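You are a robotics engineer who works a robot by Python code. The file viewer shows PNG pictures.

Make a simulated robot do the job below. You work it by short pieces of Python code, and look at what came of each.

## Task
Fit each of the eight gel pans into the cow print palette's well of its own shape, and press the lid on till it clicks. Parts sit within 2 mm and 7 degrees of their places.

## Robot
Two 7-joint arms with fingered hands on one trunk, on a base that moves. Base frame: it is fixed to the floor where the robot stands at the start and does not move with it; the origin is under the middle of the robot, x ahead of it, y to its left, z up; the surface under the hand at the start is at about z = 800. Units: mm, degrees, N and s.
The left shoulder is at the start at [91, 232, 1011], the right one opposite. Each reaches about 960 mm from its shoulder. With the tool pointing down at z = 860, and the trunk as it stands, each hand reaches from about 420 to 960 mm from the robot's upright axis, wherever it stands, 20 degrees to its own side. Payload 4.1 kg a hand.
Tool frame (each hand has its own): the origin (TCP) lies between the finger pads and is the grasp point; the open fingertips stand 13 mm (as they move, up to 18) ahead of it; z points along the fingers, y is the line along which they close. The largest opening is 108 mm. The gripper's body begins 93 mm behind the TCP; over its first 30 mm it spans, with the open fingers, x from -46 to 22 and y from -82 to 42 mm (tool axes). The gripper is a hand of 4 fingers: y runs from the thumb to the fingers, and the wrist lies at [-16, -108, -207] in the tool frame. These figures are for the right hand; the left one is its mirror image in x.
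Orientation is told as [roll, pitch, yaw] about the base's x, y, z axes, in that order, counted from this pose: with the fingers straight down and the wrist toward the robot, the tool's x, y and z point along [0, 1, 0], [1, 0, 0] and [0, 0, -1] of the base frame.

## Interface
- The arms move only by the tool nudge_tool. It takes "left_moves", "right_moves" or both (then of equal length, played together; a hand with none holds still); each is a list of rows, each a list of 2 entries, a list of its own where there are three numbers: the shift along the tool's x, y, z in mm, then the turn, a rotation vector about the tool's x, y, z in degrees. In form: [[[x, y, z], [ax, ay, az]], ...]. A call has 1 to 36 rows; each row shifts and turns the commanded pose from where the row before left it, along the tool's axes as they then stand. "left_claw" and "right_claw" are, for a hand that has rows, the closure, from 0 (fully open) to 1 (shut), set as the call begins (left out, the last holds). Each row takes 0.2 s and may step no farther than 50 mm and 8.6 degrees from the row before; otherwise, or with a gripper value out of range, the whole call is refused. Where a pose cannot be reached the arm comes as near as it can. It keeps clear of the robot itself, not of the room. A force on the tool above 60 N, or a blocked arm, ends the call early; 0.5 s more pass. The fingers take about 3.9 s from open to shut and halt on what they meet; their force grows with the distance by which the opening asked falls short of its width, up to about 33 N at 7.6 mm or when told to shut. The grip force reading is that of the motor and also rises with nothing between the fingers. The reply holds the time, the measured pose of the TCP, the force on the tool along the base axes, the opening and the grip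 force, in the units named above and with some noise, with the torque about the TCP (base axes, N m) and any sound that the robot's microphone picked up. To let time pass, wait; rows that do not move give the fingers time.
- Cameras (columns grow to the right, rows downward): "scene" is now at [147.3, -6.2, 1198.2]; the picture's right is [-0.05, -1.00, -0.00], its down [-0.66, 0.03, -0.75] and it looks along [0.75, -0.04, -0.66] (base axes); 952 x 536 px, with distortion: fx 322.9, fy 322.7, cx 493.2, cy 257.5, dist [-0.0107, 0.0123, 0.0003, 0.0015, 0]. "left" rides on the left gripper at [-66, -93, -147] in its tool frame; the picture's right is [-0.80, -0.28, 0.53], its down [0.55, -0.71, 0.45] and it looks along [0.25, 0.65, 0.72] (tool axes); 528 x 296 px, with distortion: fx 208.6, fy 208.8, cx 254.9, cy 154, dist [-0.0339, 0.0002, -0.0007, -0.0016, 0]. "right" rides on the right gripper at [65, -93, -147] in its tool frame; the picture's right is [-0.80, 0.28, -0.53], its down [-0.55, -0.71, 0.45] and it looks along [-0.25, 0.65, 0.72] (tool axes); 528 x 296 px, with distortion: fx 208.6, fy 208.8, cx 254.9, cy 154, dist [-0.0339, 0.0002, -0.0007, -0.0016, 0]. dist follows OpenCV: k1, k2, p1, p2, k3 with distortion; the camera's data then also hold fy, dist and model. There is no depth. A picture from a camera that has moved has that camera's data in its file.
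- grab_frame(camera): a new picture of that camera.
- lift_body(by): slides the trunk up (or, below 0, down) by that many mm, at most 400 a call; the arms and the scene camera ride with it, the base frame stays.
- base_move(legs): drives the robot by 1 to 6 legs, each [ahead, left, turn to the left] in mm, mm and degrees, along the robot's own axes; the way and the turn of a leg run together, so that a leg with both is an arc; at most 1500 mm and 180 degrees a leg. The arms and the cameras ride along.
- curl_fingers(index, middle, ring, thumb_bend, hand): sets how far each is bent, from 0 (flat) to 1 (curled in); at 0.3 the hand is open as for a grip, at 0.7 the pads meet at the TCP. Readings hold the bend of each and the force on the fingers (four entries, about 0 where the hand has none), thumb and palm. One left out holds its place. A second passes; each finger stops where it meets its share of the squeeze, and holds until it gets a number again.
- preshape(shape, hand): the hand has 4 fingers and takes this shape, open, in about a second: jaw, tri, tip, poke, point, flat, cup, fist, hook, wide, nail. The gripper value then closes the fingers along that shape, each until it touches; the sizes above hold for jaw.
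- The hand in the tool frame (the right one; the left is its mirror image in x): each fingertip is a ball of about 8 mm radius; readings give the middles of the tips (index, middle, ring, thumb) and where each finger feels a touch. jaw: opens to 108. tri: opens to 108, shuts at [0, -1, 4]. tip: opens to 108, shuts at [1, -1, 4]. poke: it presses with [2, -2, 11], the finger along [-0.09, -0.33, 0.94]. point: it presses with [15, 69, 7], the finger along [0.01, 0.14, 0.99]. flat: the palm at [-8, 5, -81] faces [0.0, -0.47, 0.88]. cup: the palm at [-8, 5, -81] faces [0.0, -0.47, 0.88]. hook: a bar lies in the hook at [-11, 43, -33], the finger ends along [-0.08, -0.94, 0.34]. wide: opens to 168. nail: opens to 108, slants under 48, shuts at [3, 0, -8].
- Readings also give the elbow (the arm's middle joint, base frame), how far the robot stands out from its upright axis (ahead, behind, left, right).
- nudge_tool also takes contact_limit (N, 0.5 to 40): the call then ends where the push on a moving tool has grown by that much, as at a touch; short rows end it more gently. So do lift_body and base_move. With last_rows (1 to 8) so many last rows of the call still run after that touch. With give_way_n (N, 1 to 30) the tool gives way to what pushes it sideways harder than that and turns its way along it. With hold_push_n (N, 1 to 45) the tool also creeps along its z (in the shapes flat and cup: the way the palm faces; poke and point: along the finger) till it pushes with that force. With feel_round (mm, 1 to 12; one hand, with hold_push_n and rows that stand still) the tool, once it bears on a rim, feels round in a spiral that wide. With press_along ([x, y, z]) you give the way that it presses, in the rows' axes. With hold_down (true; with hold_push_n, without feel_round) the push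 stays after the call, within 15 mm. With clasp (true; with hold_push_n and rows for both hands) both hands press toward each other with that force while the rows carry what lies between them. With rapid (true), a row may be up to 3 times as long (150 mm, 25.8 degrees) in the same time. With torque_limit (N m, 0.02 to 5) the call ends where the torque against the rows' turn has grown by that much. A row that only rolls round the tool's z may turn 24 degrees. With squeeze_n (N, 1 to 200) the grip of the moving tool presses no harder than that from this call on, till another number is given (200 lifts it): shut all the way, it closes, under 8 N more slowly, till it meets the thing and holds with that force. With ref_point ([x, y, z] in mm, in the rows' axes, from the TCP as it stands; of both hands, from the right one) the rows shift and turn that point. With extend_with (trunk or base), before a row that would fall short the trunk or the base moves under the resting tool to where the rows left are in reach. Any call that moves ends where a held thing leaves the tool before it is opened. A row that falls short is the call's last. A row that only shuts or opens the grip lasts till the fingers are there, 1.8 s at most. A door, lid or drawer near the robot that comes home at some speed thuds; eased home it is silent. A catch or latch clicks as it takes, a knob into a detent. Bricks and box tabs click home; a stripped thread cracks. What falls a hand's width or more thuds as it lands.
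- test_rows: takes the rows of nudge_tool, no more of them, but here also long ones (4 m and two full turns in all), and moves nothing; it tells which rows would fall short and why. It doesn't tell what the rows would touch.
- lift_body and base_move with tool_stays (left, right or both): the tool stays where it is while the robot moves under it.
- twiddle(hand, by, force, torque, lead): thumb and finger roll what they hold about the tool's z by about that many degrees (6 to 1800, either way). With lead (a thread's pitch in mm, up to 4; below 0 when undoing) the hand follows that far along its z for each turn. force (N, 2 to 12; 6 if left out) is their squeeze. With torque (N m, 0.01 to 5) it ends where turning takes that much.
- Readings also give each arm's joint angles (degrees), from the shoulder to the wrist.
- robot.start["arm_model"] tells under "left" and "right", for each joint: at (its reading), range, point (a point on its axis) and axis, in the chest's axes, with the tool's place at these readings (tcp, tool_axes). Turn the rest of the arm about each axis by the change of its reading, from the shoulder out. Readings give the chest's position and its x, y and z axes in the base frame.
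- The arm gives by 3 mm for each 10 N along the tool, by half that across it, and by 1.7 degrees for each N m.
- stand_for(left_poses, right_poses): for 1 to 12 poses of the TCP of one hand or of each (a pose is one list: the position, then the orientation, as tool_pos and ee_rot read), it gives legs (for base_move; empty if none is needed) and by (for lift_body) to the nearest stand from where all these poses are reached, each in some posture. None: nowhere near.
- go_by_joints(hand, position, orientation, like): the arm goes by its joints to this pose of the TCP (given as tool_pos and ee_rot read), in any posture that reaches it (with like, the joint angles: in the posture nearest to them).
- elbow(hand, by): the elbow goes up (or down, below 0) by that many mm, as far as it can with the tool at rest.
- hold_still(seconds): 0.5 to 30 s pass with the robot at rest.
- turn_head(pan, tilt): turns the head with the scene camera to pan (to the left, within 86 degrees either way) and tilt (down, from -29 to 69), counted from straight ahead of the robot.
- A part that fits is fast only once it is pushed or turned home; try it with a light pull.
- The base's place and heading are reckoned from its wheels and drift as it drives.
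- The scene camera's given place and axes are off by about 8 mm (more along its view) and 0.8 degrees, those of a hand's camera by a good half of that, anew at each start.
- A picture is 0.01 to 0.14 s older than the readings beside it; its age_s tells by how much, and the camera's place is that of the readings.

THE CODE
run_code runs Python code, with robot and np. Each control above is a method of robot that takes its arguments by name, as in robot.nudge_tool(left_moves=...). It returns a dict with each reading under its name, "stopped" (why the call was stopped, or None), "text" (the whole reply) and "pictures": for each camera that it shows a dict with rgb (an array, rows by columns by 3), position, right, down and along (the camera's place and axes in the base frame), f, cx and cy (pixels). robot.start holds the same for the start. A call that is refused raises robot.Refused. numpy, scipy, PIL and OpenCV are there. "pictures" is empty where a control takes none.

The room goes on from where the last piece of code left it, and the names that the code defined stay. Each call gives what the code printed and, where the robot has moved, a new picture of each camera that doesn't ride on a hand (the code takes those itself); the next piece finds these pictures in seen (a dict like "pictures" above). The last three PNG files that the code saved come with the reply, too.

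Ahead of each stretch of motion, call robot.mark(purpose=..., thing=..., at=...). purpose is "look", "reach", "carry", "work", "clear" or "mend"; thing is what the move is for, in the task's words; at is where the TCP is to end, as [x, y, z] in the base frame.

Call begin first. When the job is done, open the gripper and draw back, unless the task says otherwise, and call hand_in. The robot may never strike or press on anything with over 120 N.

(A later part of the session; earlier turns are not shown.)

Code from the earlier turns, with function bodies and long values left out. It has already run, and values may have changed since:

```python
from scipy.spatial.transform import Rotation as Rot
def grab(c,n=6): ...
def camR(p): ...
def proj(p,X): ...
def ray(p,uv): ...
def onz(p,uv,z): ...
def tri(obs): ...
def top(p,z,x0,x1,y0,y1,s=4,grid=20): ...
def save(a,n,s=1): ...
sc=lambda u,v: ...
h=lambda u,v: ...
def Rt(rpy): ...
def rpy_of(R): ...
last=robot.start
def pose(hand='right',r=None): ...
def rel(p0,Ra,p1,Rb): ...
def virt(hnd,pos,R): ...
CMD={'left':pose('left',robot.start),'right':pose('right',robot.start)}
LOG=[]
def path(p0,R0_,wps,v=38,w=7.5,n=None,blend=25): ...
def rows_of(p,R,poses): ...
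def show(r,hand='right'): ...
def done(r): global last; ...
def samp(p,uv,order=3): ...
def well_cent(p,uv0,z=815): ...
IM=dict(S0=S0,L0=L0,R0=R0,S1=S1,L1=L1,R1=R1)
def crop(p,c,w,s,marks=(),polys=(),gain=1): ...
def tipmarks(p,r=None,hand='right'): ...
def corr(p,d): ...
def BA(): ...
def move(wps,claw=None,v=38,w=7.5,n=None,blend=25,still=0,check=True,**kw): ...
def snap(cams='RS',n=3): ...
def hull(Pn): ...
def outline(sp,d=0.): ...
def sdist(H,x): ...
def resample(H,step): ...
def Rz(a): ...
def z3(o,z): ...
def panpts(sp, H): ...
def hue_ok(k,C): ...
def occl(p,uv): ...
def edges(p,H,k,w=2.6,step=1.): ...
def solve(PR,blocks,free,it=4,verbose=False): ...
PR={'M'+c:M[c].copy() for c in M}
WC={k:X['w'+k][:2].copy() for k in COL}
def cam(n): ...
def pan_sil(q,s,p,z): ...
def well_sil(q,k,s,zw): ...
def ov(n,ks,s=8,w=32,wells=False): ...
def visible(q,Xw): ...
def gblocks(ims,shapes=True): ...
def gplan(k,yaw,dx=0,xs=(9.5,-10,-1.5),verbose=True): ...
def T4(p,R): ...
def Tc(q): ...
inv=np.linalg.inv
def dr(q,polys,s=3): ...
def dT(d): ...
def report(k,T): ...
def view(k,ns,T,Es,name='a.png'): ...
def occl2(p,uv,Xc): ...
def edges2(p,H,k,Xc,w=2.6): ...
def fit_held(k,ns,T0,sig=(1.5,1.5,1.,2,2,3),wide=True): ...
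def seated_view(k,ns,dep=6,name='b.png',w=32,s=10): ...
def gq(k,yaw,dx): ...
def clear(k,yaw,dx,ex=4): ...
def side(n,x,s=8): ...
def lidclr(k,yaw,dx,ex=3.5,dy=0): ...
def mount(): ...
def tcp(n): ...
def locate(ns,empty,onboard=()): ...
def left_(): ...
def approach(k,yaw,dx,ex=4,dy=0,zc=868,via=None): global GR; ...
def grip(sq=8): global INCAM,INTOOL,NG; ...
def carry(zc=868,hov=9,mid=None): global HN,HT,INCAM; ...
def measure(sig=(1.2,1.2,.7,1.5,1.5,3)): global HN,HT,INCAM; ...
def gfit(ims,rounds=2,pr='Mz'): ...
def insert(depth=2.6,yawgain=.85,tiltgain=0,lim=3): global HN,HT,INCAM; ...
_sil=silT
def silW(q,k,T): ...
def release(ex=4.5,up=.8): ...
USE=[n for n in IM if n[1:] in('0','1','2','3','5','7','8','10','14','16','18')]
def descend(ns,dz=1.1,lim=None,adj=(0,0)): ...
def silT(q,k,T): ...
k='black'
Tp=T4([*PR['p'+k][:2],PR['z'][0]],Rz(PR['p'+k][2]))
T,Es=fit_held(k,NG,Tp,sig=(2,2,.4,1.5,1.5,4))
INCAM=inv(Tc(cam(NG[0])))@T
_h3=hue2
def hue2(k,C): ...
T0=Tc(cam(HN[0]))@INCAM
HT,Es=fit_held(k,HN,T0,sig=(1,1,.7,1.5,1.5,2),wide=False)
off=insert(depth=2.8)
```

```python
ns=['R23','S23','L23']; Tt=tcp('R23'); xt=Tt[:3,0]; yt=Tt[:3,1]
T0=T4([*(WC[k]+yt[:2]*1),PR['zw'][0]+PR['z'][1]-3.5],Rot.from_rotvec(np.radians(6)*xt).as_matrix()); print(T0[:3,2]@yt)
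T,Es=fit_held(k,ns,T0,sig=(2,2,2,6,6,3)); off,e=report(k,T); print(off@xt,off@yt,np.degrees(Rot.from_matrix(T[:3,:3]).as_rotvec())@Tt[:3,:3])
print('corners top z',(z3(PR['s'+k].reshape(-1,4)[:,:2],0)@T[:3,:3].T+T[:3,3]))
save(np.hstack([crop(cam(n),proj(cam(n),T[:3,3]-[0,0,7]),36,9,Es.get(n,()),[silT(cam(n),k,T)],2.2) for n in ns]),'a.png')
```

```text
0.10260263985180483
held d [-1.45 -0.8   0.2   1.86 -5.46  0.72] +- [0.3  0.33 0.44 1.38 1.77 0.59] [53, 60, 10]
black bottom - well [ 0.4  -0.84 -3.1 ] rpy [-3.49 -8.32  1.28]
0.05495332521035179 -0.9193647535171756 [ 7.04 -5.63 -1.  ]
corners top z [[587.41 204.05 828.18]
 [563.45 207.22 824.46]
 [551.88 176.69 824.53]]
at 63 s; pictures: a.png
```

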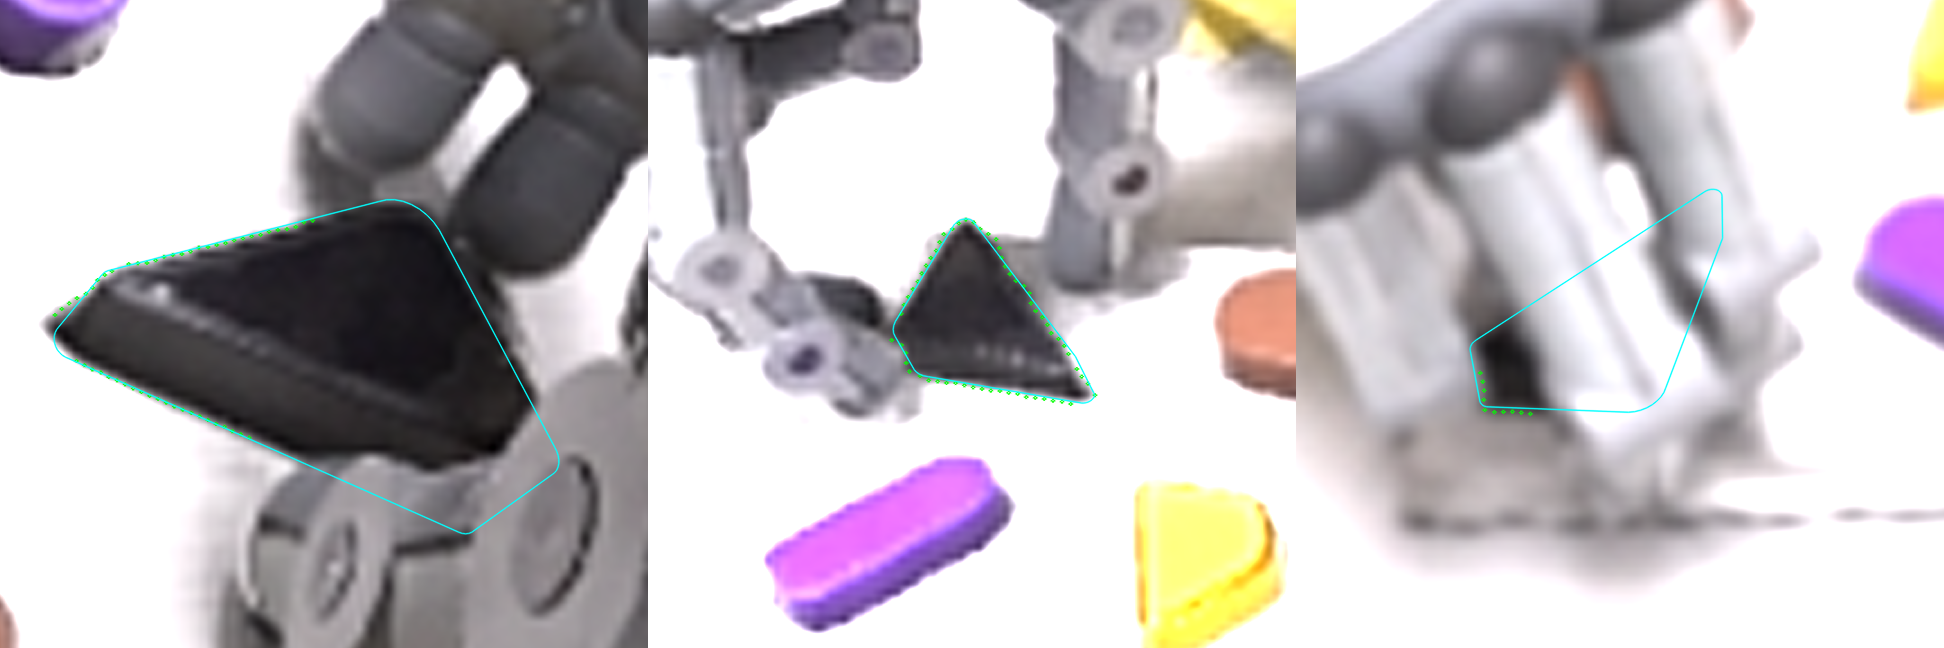

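```python
def press(k,pt,ax,tip,n):
    c,Rc=CMD['right']; e=tcp(n)[:3,3]-c; e[2]=.3; ax=np.array([*ax,0.]); p1=np.array(pt,float)-Rc@np.array(tip)-e; tot=pt[2]-822.7+1
    robot.mark(purpose='mend',thing=k+' gel pan',at=(p1-[0,0,tot]).tolist())
    r=move([([c[0],c[1],p1[2]+4],Rc),(p1+[0,0,4]-ax*1.2,Rc)],v=12,blend=3,check=False)
    ps=[(p1+[0,0,dz]+ax*da,Rc) for dz,da in [(1,-.7),(-.5,.5),(-1.8,1.4),(-(tot+1.8)/2,1.4),(-tot,1)]]
    r=done(robot.nudge_tool(right_moves=rows_of(*CMD['right'],ps),contact_limit=7))
    CMD['right']=ps[-1] if not r['stopped'] else (np.r_[ps[-2][0][:2],r['right_tool_pos'][2]-.3],Rc)
    ns=[p['name'] for p in snap('RSL')]; locate(ns,left_()); seated_view(k,ns)
press('black',[578.5,201.5,827],(-.9,.4),[-9.3,22.3,12.5],'R23')
```

```text
t 65.1 stop None | tool_pos=[581.6, 179.0, 844.0] ee_rot=[0.1, 0.1, 119.2] wrist_force=[0.5, -0.9, -0.2] gripper_width=27.6 grasp_force=0.0 finger forces=[0.0, 0.0, 0.1, 0.0, 0.0, 0.0] fingertips=[[10.2, 22.1, 4.3], [-10.2, 22.1, 5.5], [-27.7, -7.1, -60.0], [-0.7, -22.3, 3.1]]
   right joints allow a turn about the tool's z of [50.0, -50.0]
t 66.5 stop None | tool_pos=[580.6, 179.8, 835.2] ee_rot=[0.0, 0.0, 119.2] wrist_force=[-0.9, -0.6, 2.5] gripper_width=27.6 grasp_force=0.0 finger forces=[1.6, 1.3, 0.1, 0.1, 0.0, 0.0] fingertips=[[9.3, 20.1, 3.9], [-9.8, 21.1, 3.5], [-27.7, -7.1, -60.0], [-0.7, -22.3, 3.1]]
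   right_touch [[10.1, 21.8, 13.2], [-13.8, 18.5, 13.0], None, None]
   right joints allow a turn about the tool's z of [50.0, -50.0]
snap 24
R24 [-0.11 -0.3   0.14  0.02  0.09  0.09]; S24 [-0.01 -0.01  0.09 -0.    0.   -0.02]; L24 [-0.06  0.09  0.06 -0.01 -0.02  0.01];
at 67 s; pictures: scene, b.png
```

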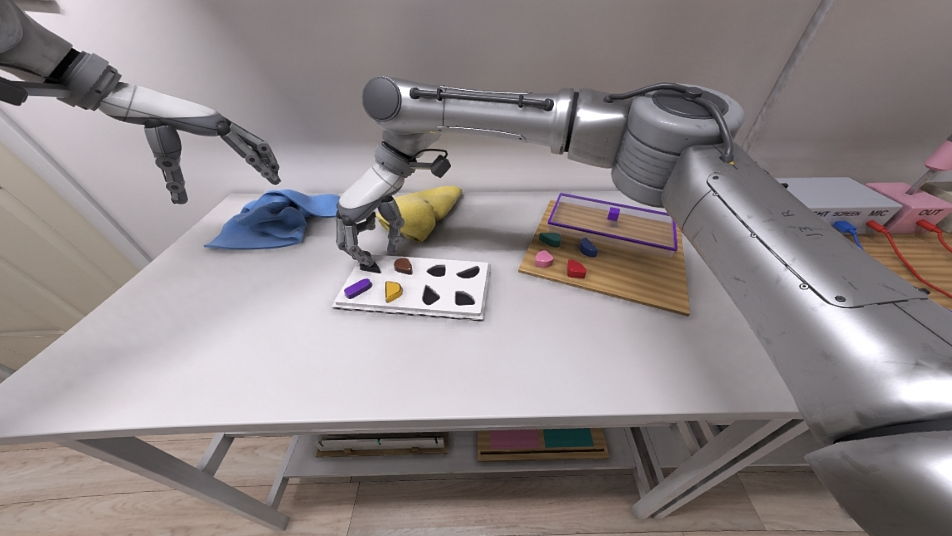

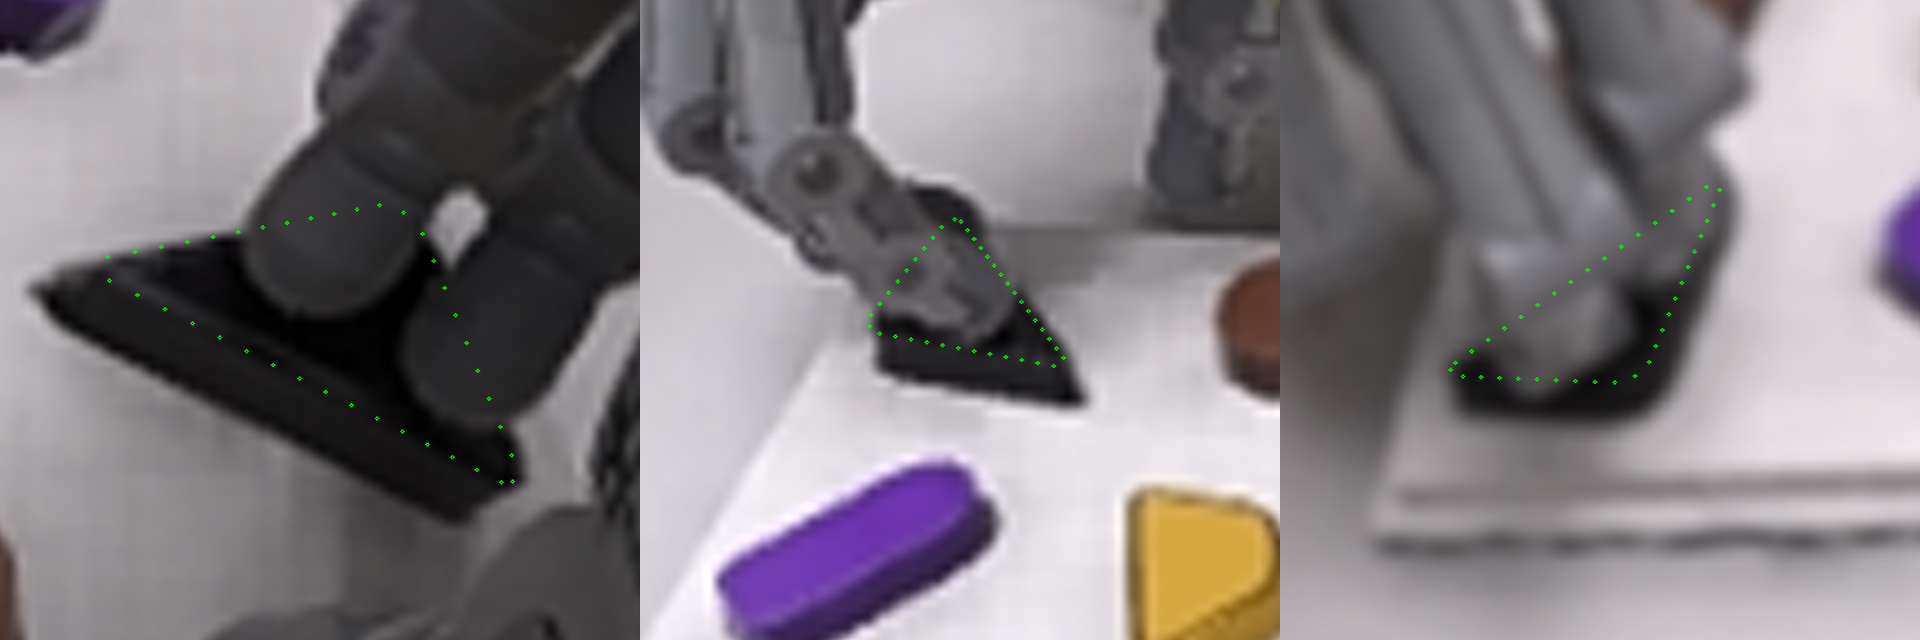

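```python
USE+=['R19','S19','R21','S21','L21']; gfit(USE)
for a in [('teal',175,6),('teal',180,6),('teal',185,6),('teal',190,5),('teal',190,6)]:
    clear(*a); lidclr(*a)
for kk,l in dict(red=[(80,0),(80,2),(85,1),(90,2),(95,3),(110,2),(122,0),(125,0),(130,0)],pink=[(20,-4),(25,-4),(35,-3),(45,-2),(50,-1),(78,3),(110,0),(115,0)]).items():
    for a in l: print(kk,a,*[x.round(1) for x in gq(kk,*a)])
```

```text
934.3 927.4 933.2 933.5 
DL21 [-0.05  0.1   0.1  -0.02 -0.02  0.01]
DR21 [ 0.15  0.05 -0.98 -0.08 -0.03  0.02]
DS21 [ 0.02 -0.07  0.07  0.   -0.   -0.03]
Mleft [ 1.84  8.9   7.32 -0.4  -0.04 -0.03]
Mright [-3.29  1.07  3.1  -0.32 -0.5  -0.64]
Mscene [-3.24 -0.67 -4.21 -0.05 -0.   -0.66]
z [823.69  16.09]
zw [812.44   0.82]
teal 175 130 w 23 pick {'lid': np.float64(0.7)} place {} every row is in reach
    6 [ 18.6  18.1 -17.5] [ 22. -23.  -2.] lid: fingers, thumb, knuckle [np.float64(62.1), np.float64(1.1), np.float64(-4.3)]
teal 180 135 w 24 pick {'lid': np.float64(1.5)} place {} every row is in reach
    6 [ 19.1  18.5 -17.2] [ 28. -28.   3.] lid: fingers, thumb, knuckle [np.float64(59.6), np.float64(1.8), np.float64(-3.6)]
teal 185 140 w 24 pick {'lid': np.float64(2.3)} place {} every row is in reach
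    6 [ 19.3  19.  -16.9] [ 34. -26.   8.] lid: fingers, thumb, knuckle [np.float64(56.8), np.float64(2.6), np.float64(-2.8)]
teal 190 145 w 24 pick {'lid': np.float64(3.6)} place {} every row is in reach
    5 [ 20.1  19.  -17. ] [ 41. -27.  13.] lid: fingers, thumb, knuckle [np.float64(54.3), np.float64(3.8), np.float64(-1.5)]
teal 190 145 w 24 pick {'lid': np.float64(3.2)} place {} every row is in reach
    6 [ 19.2  19.5 -16.8] [ 41. -27.  13.] lid: fingers, thumb, knuckle [np.float64(53.6), np.float64(3.5), np.float64(-1.8)]
red (80, 0) [ 18.7  18.7 -20.5] [ 13.1  -1.5 -21.1]
red (80, 2) [ 18.   18.8 -21.2] [ 24.3  -1.5 -16.5]
red (85, 1) [ 18.7  18.1 -20.3] [ 19.3  -6.5 -19.3]
red (90, 2) [ 18.3  17.8 -20.1] [ 36.8 -11.5 -14.3]
red (95, 3) [ 17.4  17.8 -19.8] [ 43.1 -16.5 -10.6]
red (110, 2) [ 16.7  17.5 -18.7] [ 50.6 -31.5  -5.6]
red (122, 0) [ 17.   16.9 -18.5] [ 46.4 -43.5  -4.8]
red (125, 0) [ 16.6  17.2 -18.5] [ 43.4 -46.5  -1.8]
red (130, 0) [ 16.2  18.  -18.6] [ 38.4 -48.2   1.9]
pink (20, -4) [ 19.7  19.9 -19.6] [ 22.  -34.3  -5.4]
pink (25, -4) [ 19.5  19.8 -20. ] [ 20.8 -28.   -5.1]
pink (35, -3) [ 19.   19.3 -20.8] [ 18.2 -15.8   4.3]
pink (45, -2) [ 18.8  18.6 -21.8] [ 18.5 -16.9   5.4]
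pink (50, -1) [ 18.7  18.5 -22.2] [ 17.9 -19.3  10.4]
pink (78, 3) [ 19.5  19.  -23.5] [ 20.2 -23.4   2.3]
pink (110, 0) [ 19.3  18.5 -19.9] [ 43.2 -34.3  -7. ]
pink (115, 0) [ 18.7  18.8 -19.9] [ 39.5 -38.3  -2. ]
at 67 s; pictures: scene
```

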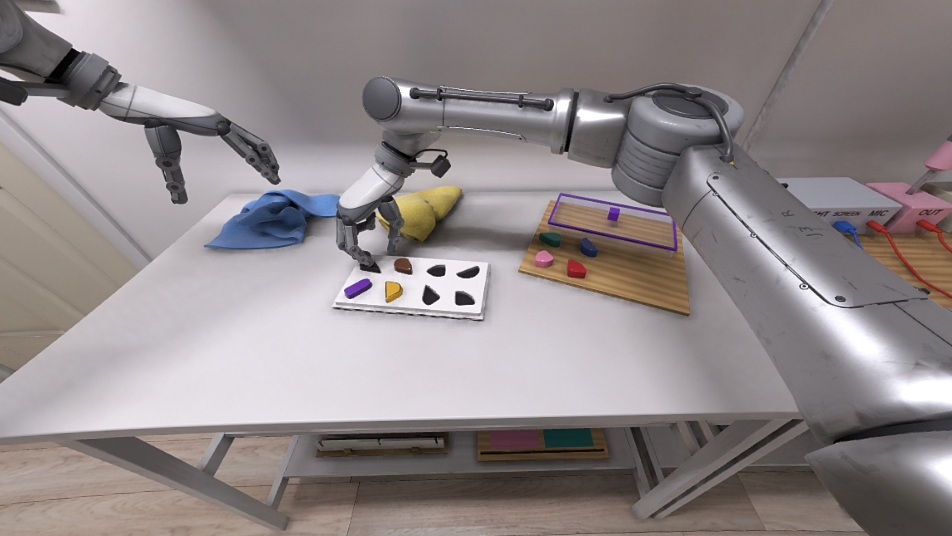

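```python
q=cam('S1'); print('table far edge',onz(q,np.array([[300,193.5],[500,192],[660,190.5]]),800))
print('side table far edge',onz(q,np.array([[675,191.],[690,191]]),800))
AM=robot.start['arm_model']['right']
def fk(qj,r=None):
    r=r or last; T=np.eye(4); pts=[];axs=[]
    for a0,pt,ax,a in zip(AM['at'],AM['point'],AM['axis'],qj):
        pt=np.array(pt); R=Rot.from_rotvec(np.radians(a-a0)*np.array(ax)).as_matrix(); pts.append(T[:3,:3]@pt+T[:3,3]); axs.append(T[:3,:3]@ax); T=T@T4(pt-R@pt,R)
    C=T4(r['chest position'],np.array(r['chest axes']).T); Tt=C@T@T4(AM['tcp'],np.array(AM['tool_axes']).T)
    return Tt,np.array(pts)@C[:3,:3].T+C[:3,3],np.array(axs)@C[:3,:3].T
ims=[]
for n in ['S10','S19']:
    r=IM[n]['r']; Tt,pts,axs=fk(r['right_joint angles'],r); print(n,pts[5],axs[5],r['stands out'])
    q=cam(n); ims.append(crop(q,proj(q,pts[5]),110,3,proj(q,pts[5]+np.outer(np.arange(-120,121,20),axs[5]))))
save(np.hstack(ims),'a.png')
print([(l['right_tool_pos'][0],l['right_ee_rot'][2],l['stands out'][0]) for l in LOG[::4]])
save(np.vstack([IM['L0']['rgb'],IM['R10']['rgb']]),'b.png',2)
save(IM['S1']['rgb'][100:330,0:330],'c.png',4)
```

```text
table far edge [[ 852.06  434.48  800.  ]
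 [ 844.21  -51.71  800.  ]
 [ 840.54 -451.33  800.  ]]
side table far edge [[ 837.06 -487.91  800.  ]
 [ 836.   -525.58  800.  ]]
S10 [ 437.97  122.74 1046.44] [0.75 0.31 0.58] [682.0, 289.0, 658.0, 311.0]
S19 [ 620.69 -230.65 1054.84] [ 0.73 -0.36 -0.58] [684.0, 289.0, 657.0, 547.0]
[(563.5, 0.1, 770.0), (495.4, 57.8, 682.0), (575.4, 137.9, 727.0), (510.4, 40.7, 682.0), (555.3, 57.9, 682.0), (565.2, 127.5, 700.0), (513.7, 173.0, 683.0), (581.6, 119.2, 706.0)]
at 67 s; pictures: a.png, b.png, c.png
```

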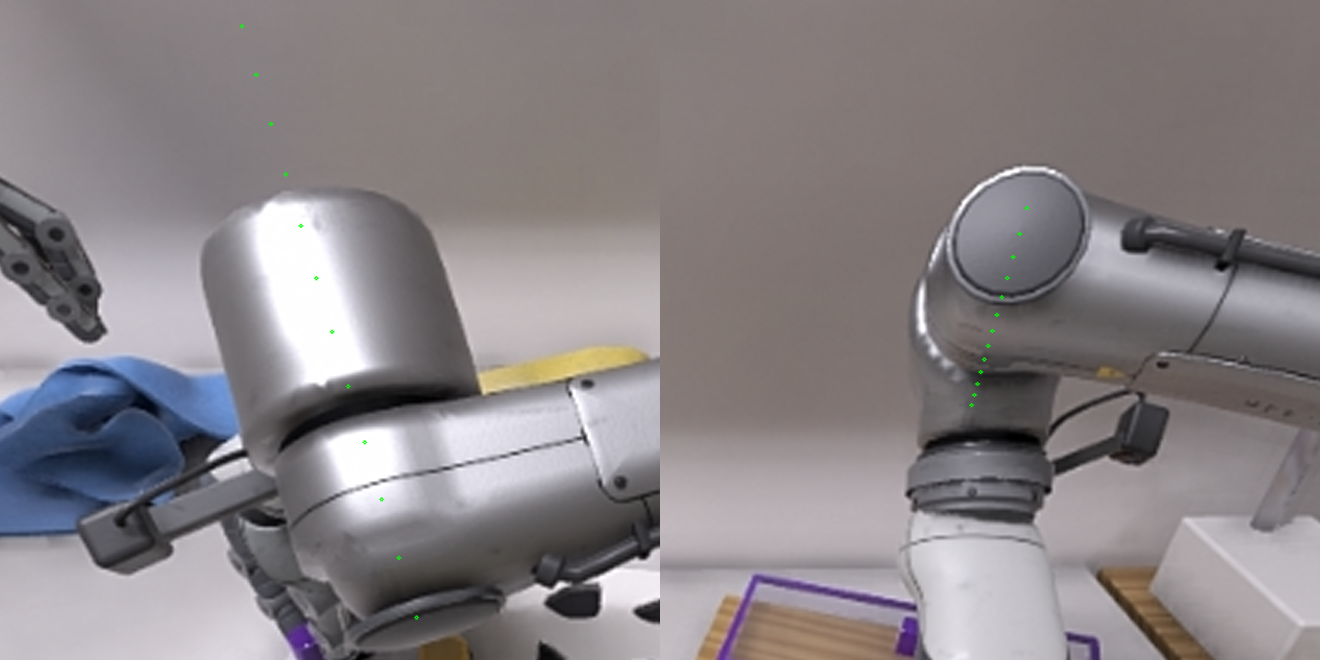

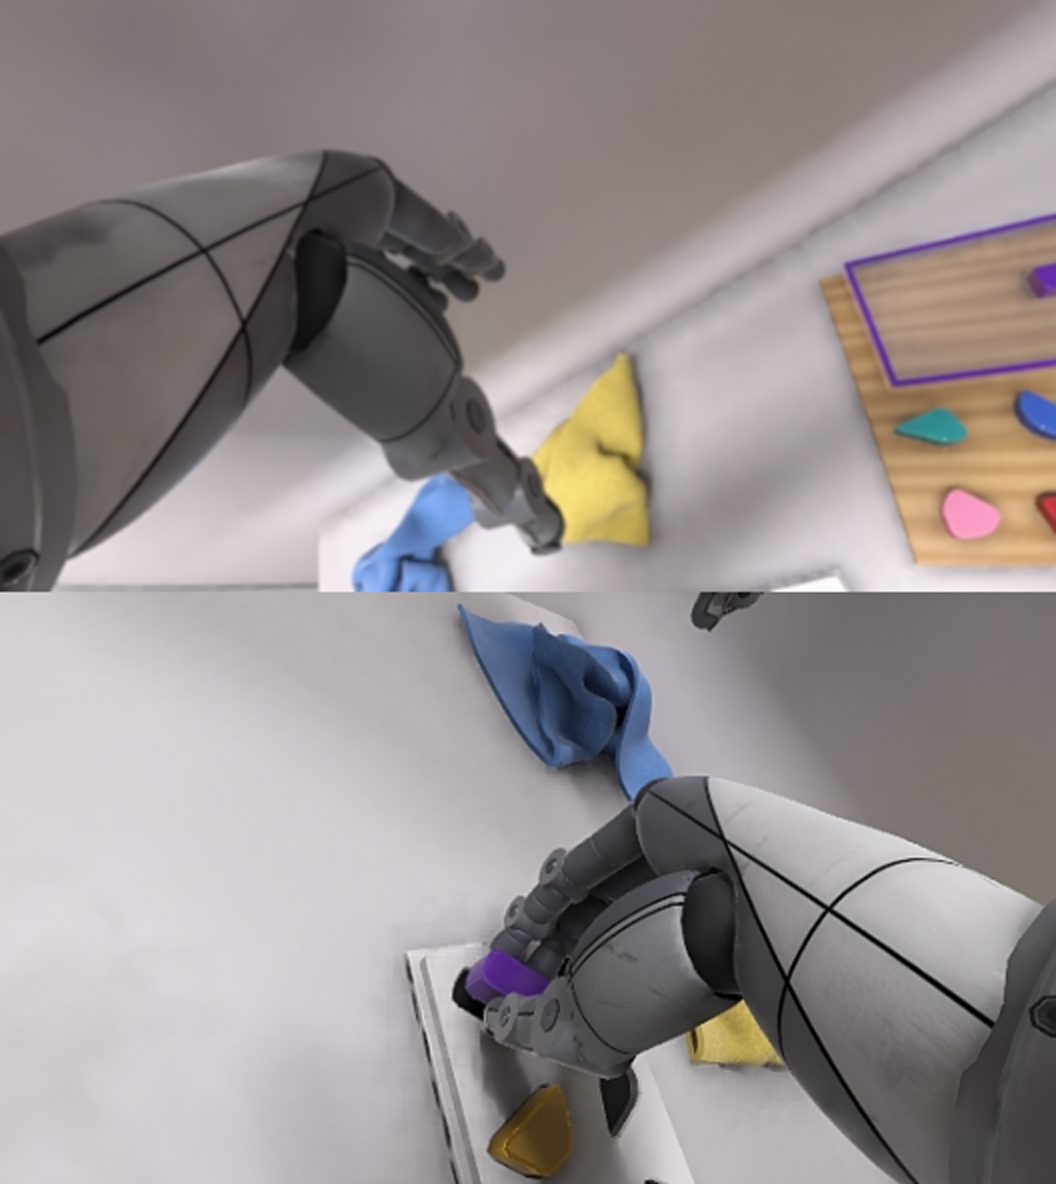

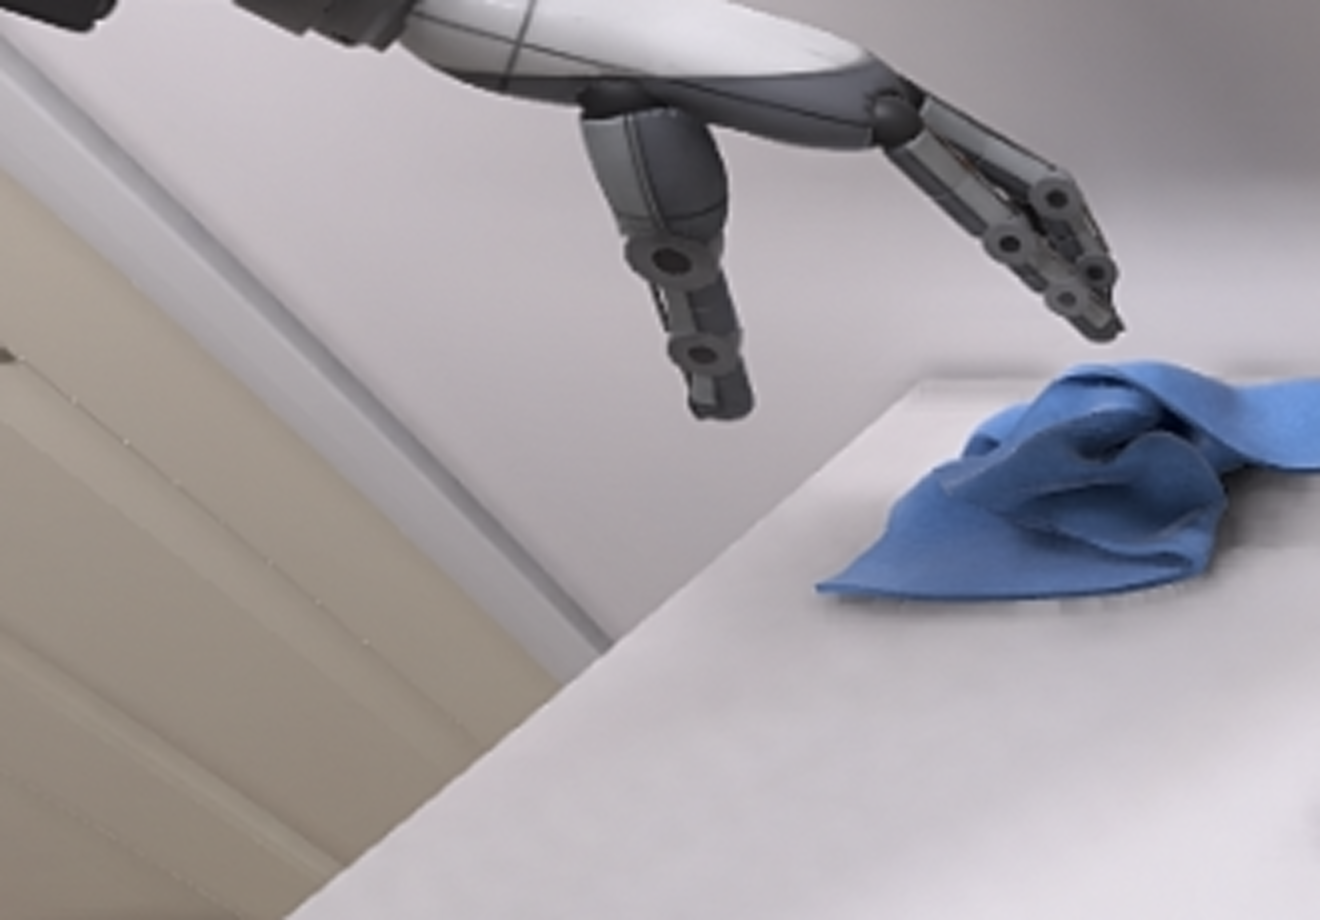

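```python
ns=approach('teal',184,5.7,ex=4.5,dy=1)
save(ov(ns[0],['teal'],10,36),'a.png'); print(last['right_joint angles'],last['stands out'])
```

```text
teal 184 5.7 ys [ 20.8  19.8 -18. ] normals [ 24. -29.   7.] width 23.9
t 69.3 stop None | tool_pos=[632.2, -144.4, 847.1] ee_rot=[0.1, -0.2, -175.9] wrist_force=[0.1, -0.1, -0.3] gripper_width=32.6 grasp_force=0.0 finger forces=[0.1, 0.0, 0.0, 0.0, 0.1, 0.0] fingertips=[[10.0, 24.3, 4.5], [-10.0, 24.0, 4.3], [-27.7, -7.1, -60.0], [-1.5, -23.6, 3.6]]
   right joints allow a turn about the tool's z of [140.0, -50.0]
snap 25
R25 [0.83 0.09 0.27 0.02 0.02 0.07]; S25 [ 0.01  0.02  0.22  0.01 -0.    0.01]; 
tcp err [ 0.59 -1.56  1.18] [   0.02   -0.22 -176.01]
[97.0, 38.1, -82.2, 69.8, 132.1, -113.2, -127.6] [800.0, 289.0, 658.0, 396.0]
at 69 s; pictures: scene, r.png, a.png
```

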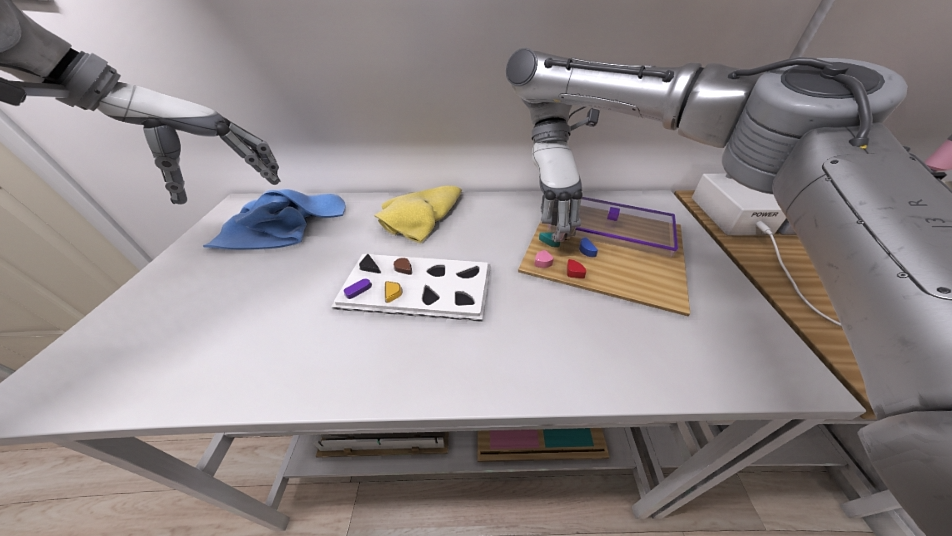

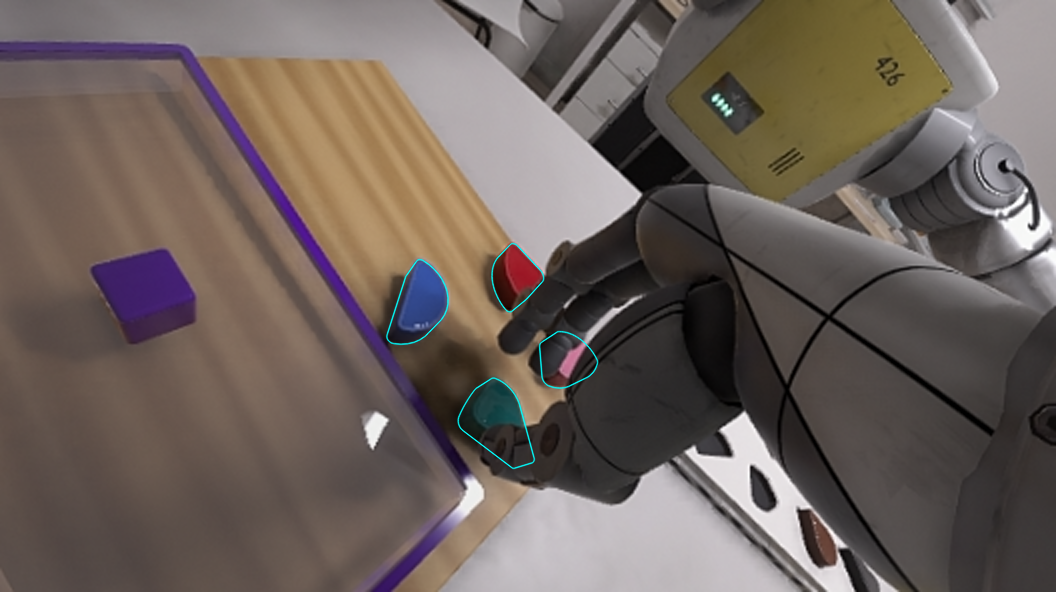

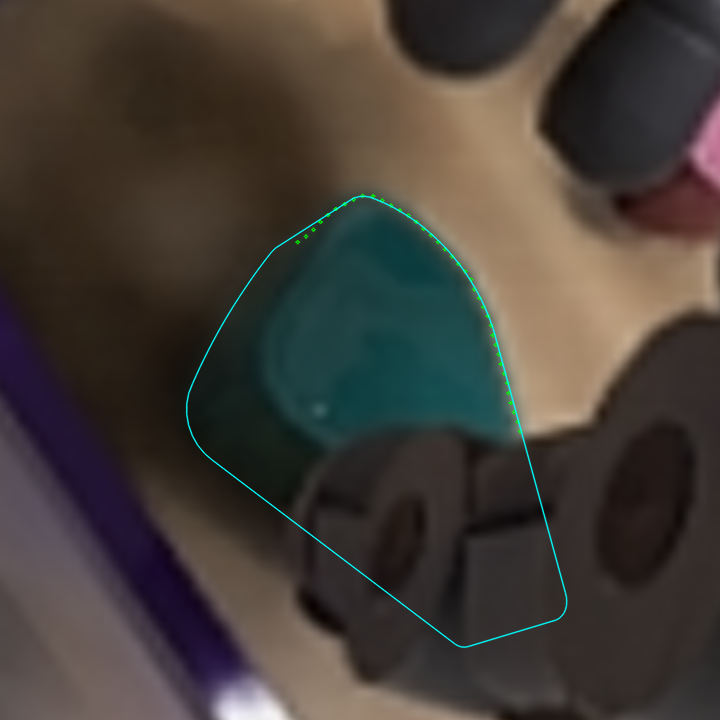

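```python
r=descend(ns,dz=1.9,lim=3,adj=(.3,-.5))
if not r['stopped']: grip(7); print(tcp(NG[0])[:3,3])
```

```text
t 71.0 stop None | tool_pos=[630.6, -142.1, 824.9] ee_rot=[0.1, -0.2, -175.9] wrist_force=[-1.3, 0.5, 1.2] gripper_width=32.6 grasp_force=0.1 finger forces=[0.2, 0.1, 0.1, 0.1, 0.5, 0.0] fingertips=[[10.0, 24.3, 4.5], [-10.0, 24.0, 4.3], [-27.7, -7.1, -60.0], [-1.5, -23.6, 3.6]]
   right_touch [None, None, None, [1.9, -36.2, -5.3]]
   right joints allow a turn about the tool's z of [140.0, -50.0]
t 72.3 stop None | tool_pos=[630.6, -142.0, 824.8] ee_rot=[0.1, -0.2, -175.9] wrist_force=[0.2, 0.2, 0.1] gripper_width=19.6 grasp_force=6.7 finger forces=[3.5, 3.7, 0.0, 0.1, 6.8, 0.0] fingertips=[[9.0, 20.1, 3.9], [-8.6, 17.9, 4.5], [-26.8, -6.7, -65.1], [-0.5, -16.3, 3.3]]
   left_mean force [0.27, -0.23, -0.09]
   right_mean force [0.02, 0.1, 0.37]
   right_touch [[6.5, 15.9, 3.8], [-6.9, 13.6, 4.3], None, [-0.8, -10.4, 3.5]]
   right joints allow a turn about the tool's z of [140.0, -50.0]
snap 26
R26 [ 0.47 -0.04 -0.04  0.03  0.05 -0.05]; S26 [ 0.03 -0.01  0.09  0.   -0.   -0.  ]; 
held d [-1.63  1.42  0.07  0.01  0.18 -2.39] +- [0.31 0.35 0.29 1.42 1.25 1.54] [29, 26]
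[ 630.46 -142.64  824.45]
at 72 s; pictures: scene, a.png
```

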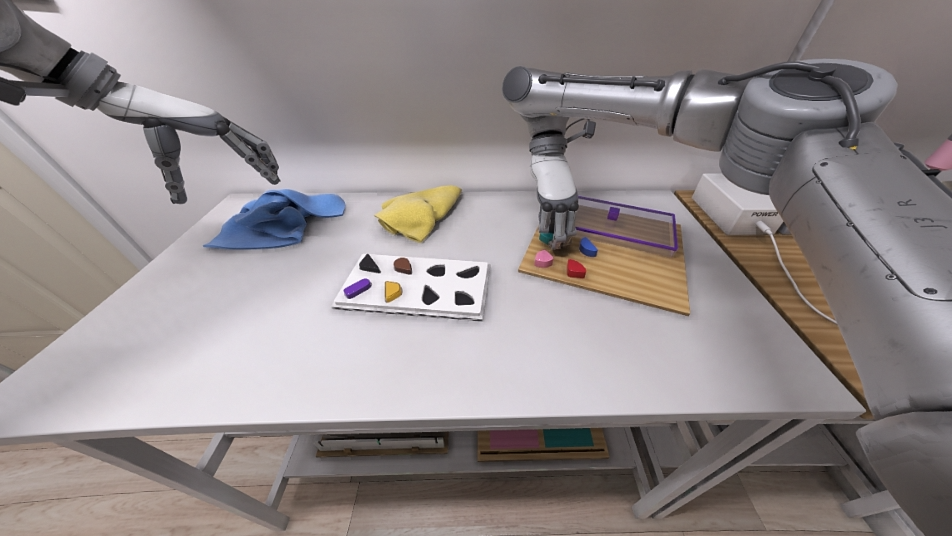

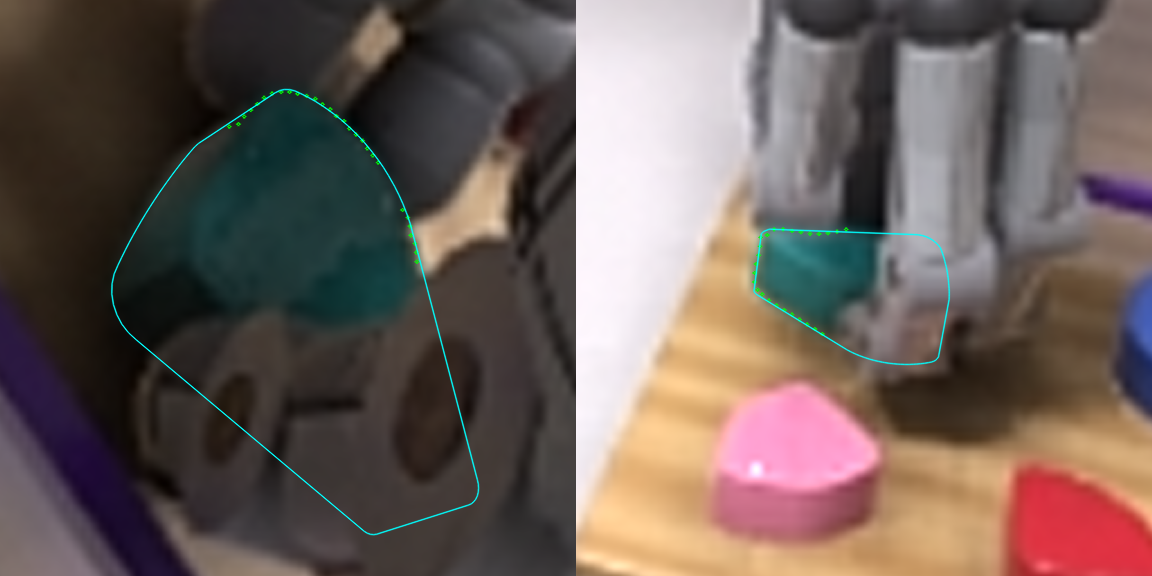

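```python
_h4=hue2
def hue2(k,C):
    r,g,b=(C+3).T
    if k=='teal': return (g>1.22*r)&(g-r>10)&(g>.85*b)
    if k=='blue': return (b>1.25*r)&(b>1.12*g)&(b-r>15)&(g>.98*r)
    if k=='pink': return (r>1.18*g)&(r-g>16)&(b>1.02*g)&(r>b)
    if k=='red': return (r>1.4*g)&(r>1.35*b)&(r-g>20)&(g<1.25*b)
    return _h4(k,C)
carry(hov=7)
```

```text
t 75.0 stop None | tool_pos=[491.4, 81.1, 837.3] ee_rot=[-0.1, 0.0, 141.6] wrist_force=[0.6, 0.6, 0.4] gripper_width=17.9 grasp_force=7.5 finger forces=[2.7, 3.6, 0.1, 0.0, 6.3, 0.0] fingertips=[[10.1, 18.6, 4.9], [-8.6, 17.9, 4.5], [-26.8, -3.7, -71.4], [-1.1, -17.8, 4.6]]
   right_touch [[6.6, 13.4, 3.9], [-6.3, 13.3, 4.5], None, [-0.7, -10.8, 3.3]]
   right joints allow a turn about the tool's z of [90.0, -130.0]
snap 27
R27 [ 1.34 -0.34  1.49  0.02  0.16  0.04]; S27 [-0.11 -0.03  0.09 -0.01 -0.01 -0.  ]; L27 [-0.04  0.06  0.08 -0.03 -0.02 -0.  ]; 
teal bottom - well [-1.35  1.21  7.7 ] rpy [ 0.27 -0.11  0.1 ]
held d [ 0.01 -0.96 -0.04  0.64  0.23  0.69] +- [0.32 0.24 0.24 1.3  1.16 1.17] [46, 35, 58]
teal bottom - well [-1.4   0.43  7.66] rpy [0.9  0.11 0.79]
at 75 s; pictures: scene, a.png, r.png
```

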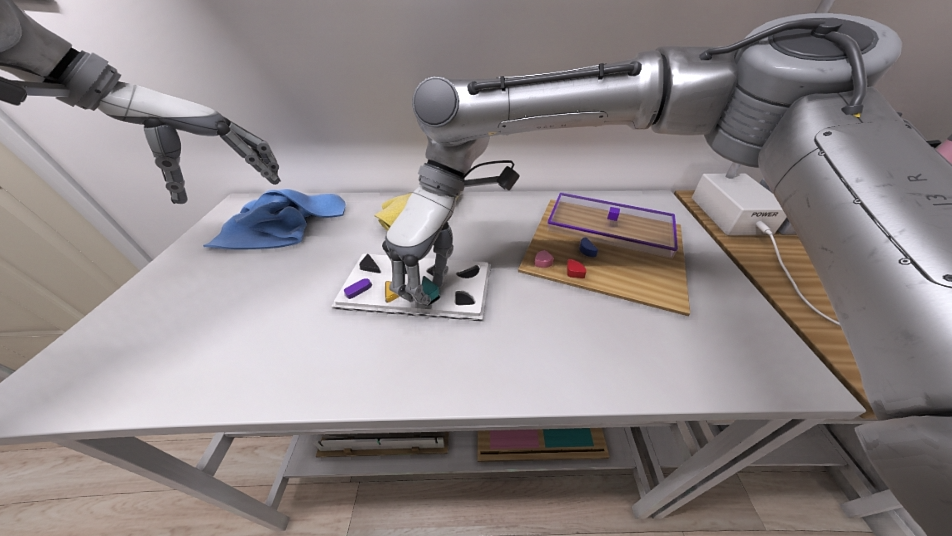

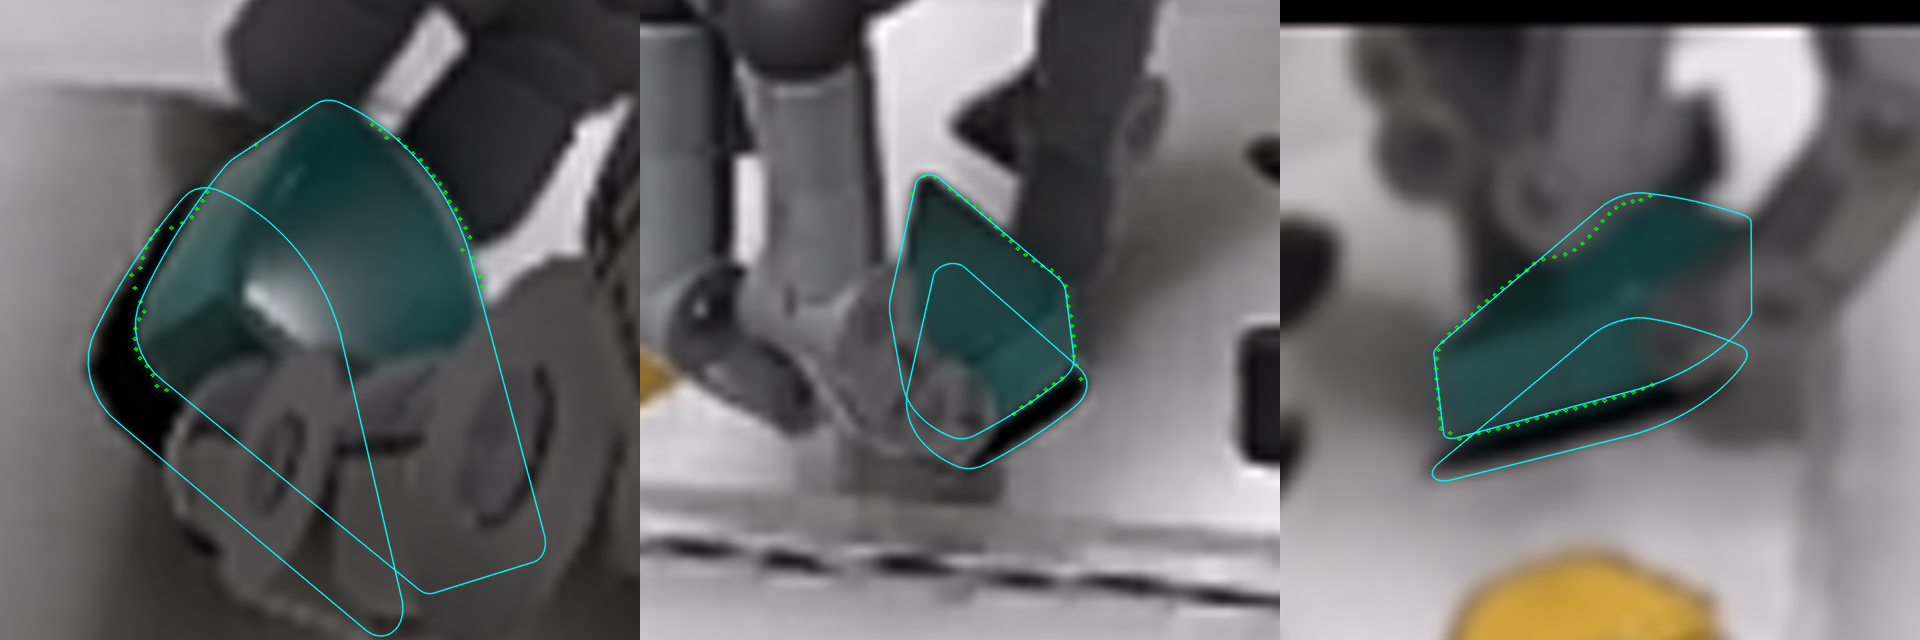

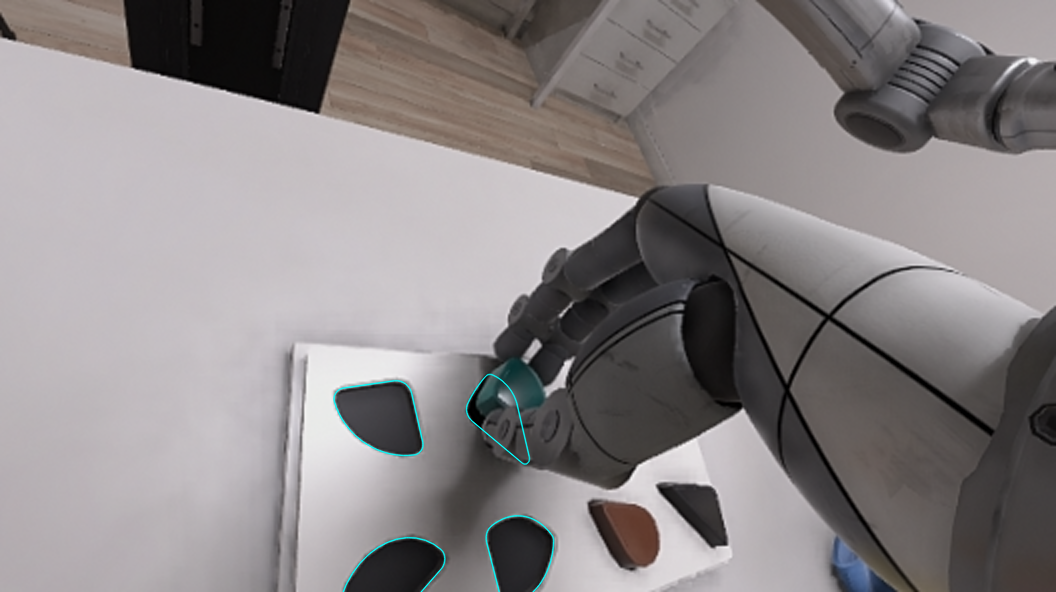

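```python
def insert(depth=3,yawgain=.85,tiltgain=0,lim=4,gain=(.7,.95,1)):
    global INCAM,HN,HT
    k=GR[0]; T=HT; INCAM=inv(Tc(cam(HN[0])))@T
    off,e=report(k,T); b=T[:3,3]-T[:3,2]*PR['z'][1]; c,Rc=CMD['right']; z0=last['right_tool_pos'][2]
    dR=Rot.from_euler('xyz',[-e[0]*tiltgain,-e[1]*tiltgain,-e[2]*yawgain],degrees=True).as_matrix()
    c1=b+dR@(c-b)-off*gain; R1_=dR@Rc
    ps=[(c1+[0,0,z],R1_) for z in [(off[2]+3)/2,3,1,-1,-depth]]
    r=done(robot.nudge_tool(right_moves=rows_of(c,Rc,ps),contact_limit=lim))
    CMD['right']=ps[-1] if not r['stopped'] else (np.r_[c1[:2],c[2]+r['right_tool_pos'][2]-z0],R1_)
    HN=ns=[p['name'] for p in snap('RSL')]; locate(ns,left_()-{k})
    HT=Tc(cam(ns[0]))@INCAM; off,e=report(k,HT)
    T2,Es=fit_held(k,ns,HT,sig=(.6,.6,.6,1,1,1),wide=False); report(k,T2); view(k,ns,HT,Es); return off
off=insert(depth=3)
if off[2]<-1.2 and np.linalg.norm(off[:2])<.55: release(up=0)
```

```text
teal bottom - well [-1.4   0.43  7.66] rpy [0.9  0.11 0.79]
t 76.5 stop None | tool_pos=[491.5, 81.9, 827.3] ee_rot=[-0.2, -0.1, 141.1] wrist_force=[-0.6, 1.3, 4.1] gripper_width=19.5 grasp_force=7.2 finger forces=[3.4, 4.2, 0.0, 0.1, 10.8, 0.0] fingertips=[[10.0, 20.2, 4.5], [-9.7, 17.2, 4.8], [-26.8, -3.7, -71.4], [-0.1, -16.8, 3.0]]
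   right_touch [[6.7, 14.5, 4.2], [-6.9, 12.3, 3.5], None, [0.7, -13.7, 5.5]]
   right joints allow a turn about the tool's z of [80.0, -130.0]
snap 28
R28 [ 0.38  0.22  0.99 -0.01  0.03  0.02]; S28 [-0.02  0.01  0.04 -0.01 -0.   -0.02]; L28 [-0.01  0.04  0.07 -0.02 -0.01  0.  ]; 
teal bottom - well [-0.16  0.14 -2.78] rpy [0.88 0.14 0.29]
held d [-0.   -0.43  1.07 -1.1   0.94  0.28] +- [0.23 0.22 0.25 0.87 0.83 0.74] [62, 25, 43]
teal bottom - well [-0.42 -0.62 -1.72] rpy [-0.22  1.08  0.58]
t 78.0 stop None | tool_pos=[492.0, 80.5, 827.0] ee_rot=[-0.1, 0.0, 140.9] wrist_force=[0.8, -0.4, 3.7] gripper_width=37.7 grasp_force=7.0 finger forces=[0.0, 0.4, 0.1, 0.1, 3.4, 0.0] fingertips=[[8.9, 25.3, 4.2], [-9.1, 25.9, 4.2], [-27.1, -8.6, -60.1], [-1.8, -27.1, 2.5]]
   left_mean force [-0.07, -0.23, 0.0]
   right_mean force [-0.19, 0.83, 3.76]
   right_touch [None, [-12.6, 24.1, 12.6], None, [1.9, -31.8, 13.7]]
   right joints allow a turn about the tool's z of [80.0, -130.0]
snap 29
R29 [ 1.13 -0.03  0.71  0.01  0.08 -0.05]; S29 [-0.09 -0.03  0.11 -0.01 -0.01 -0.02]; L29 [-0.01  0.03 -0.   -0.   -0.    0.  ];
at 78 s; pictures: scene, a.png, b.png
```

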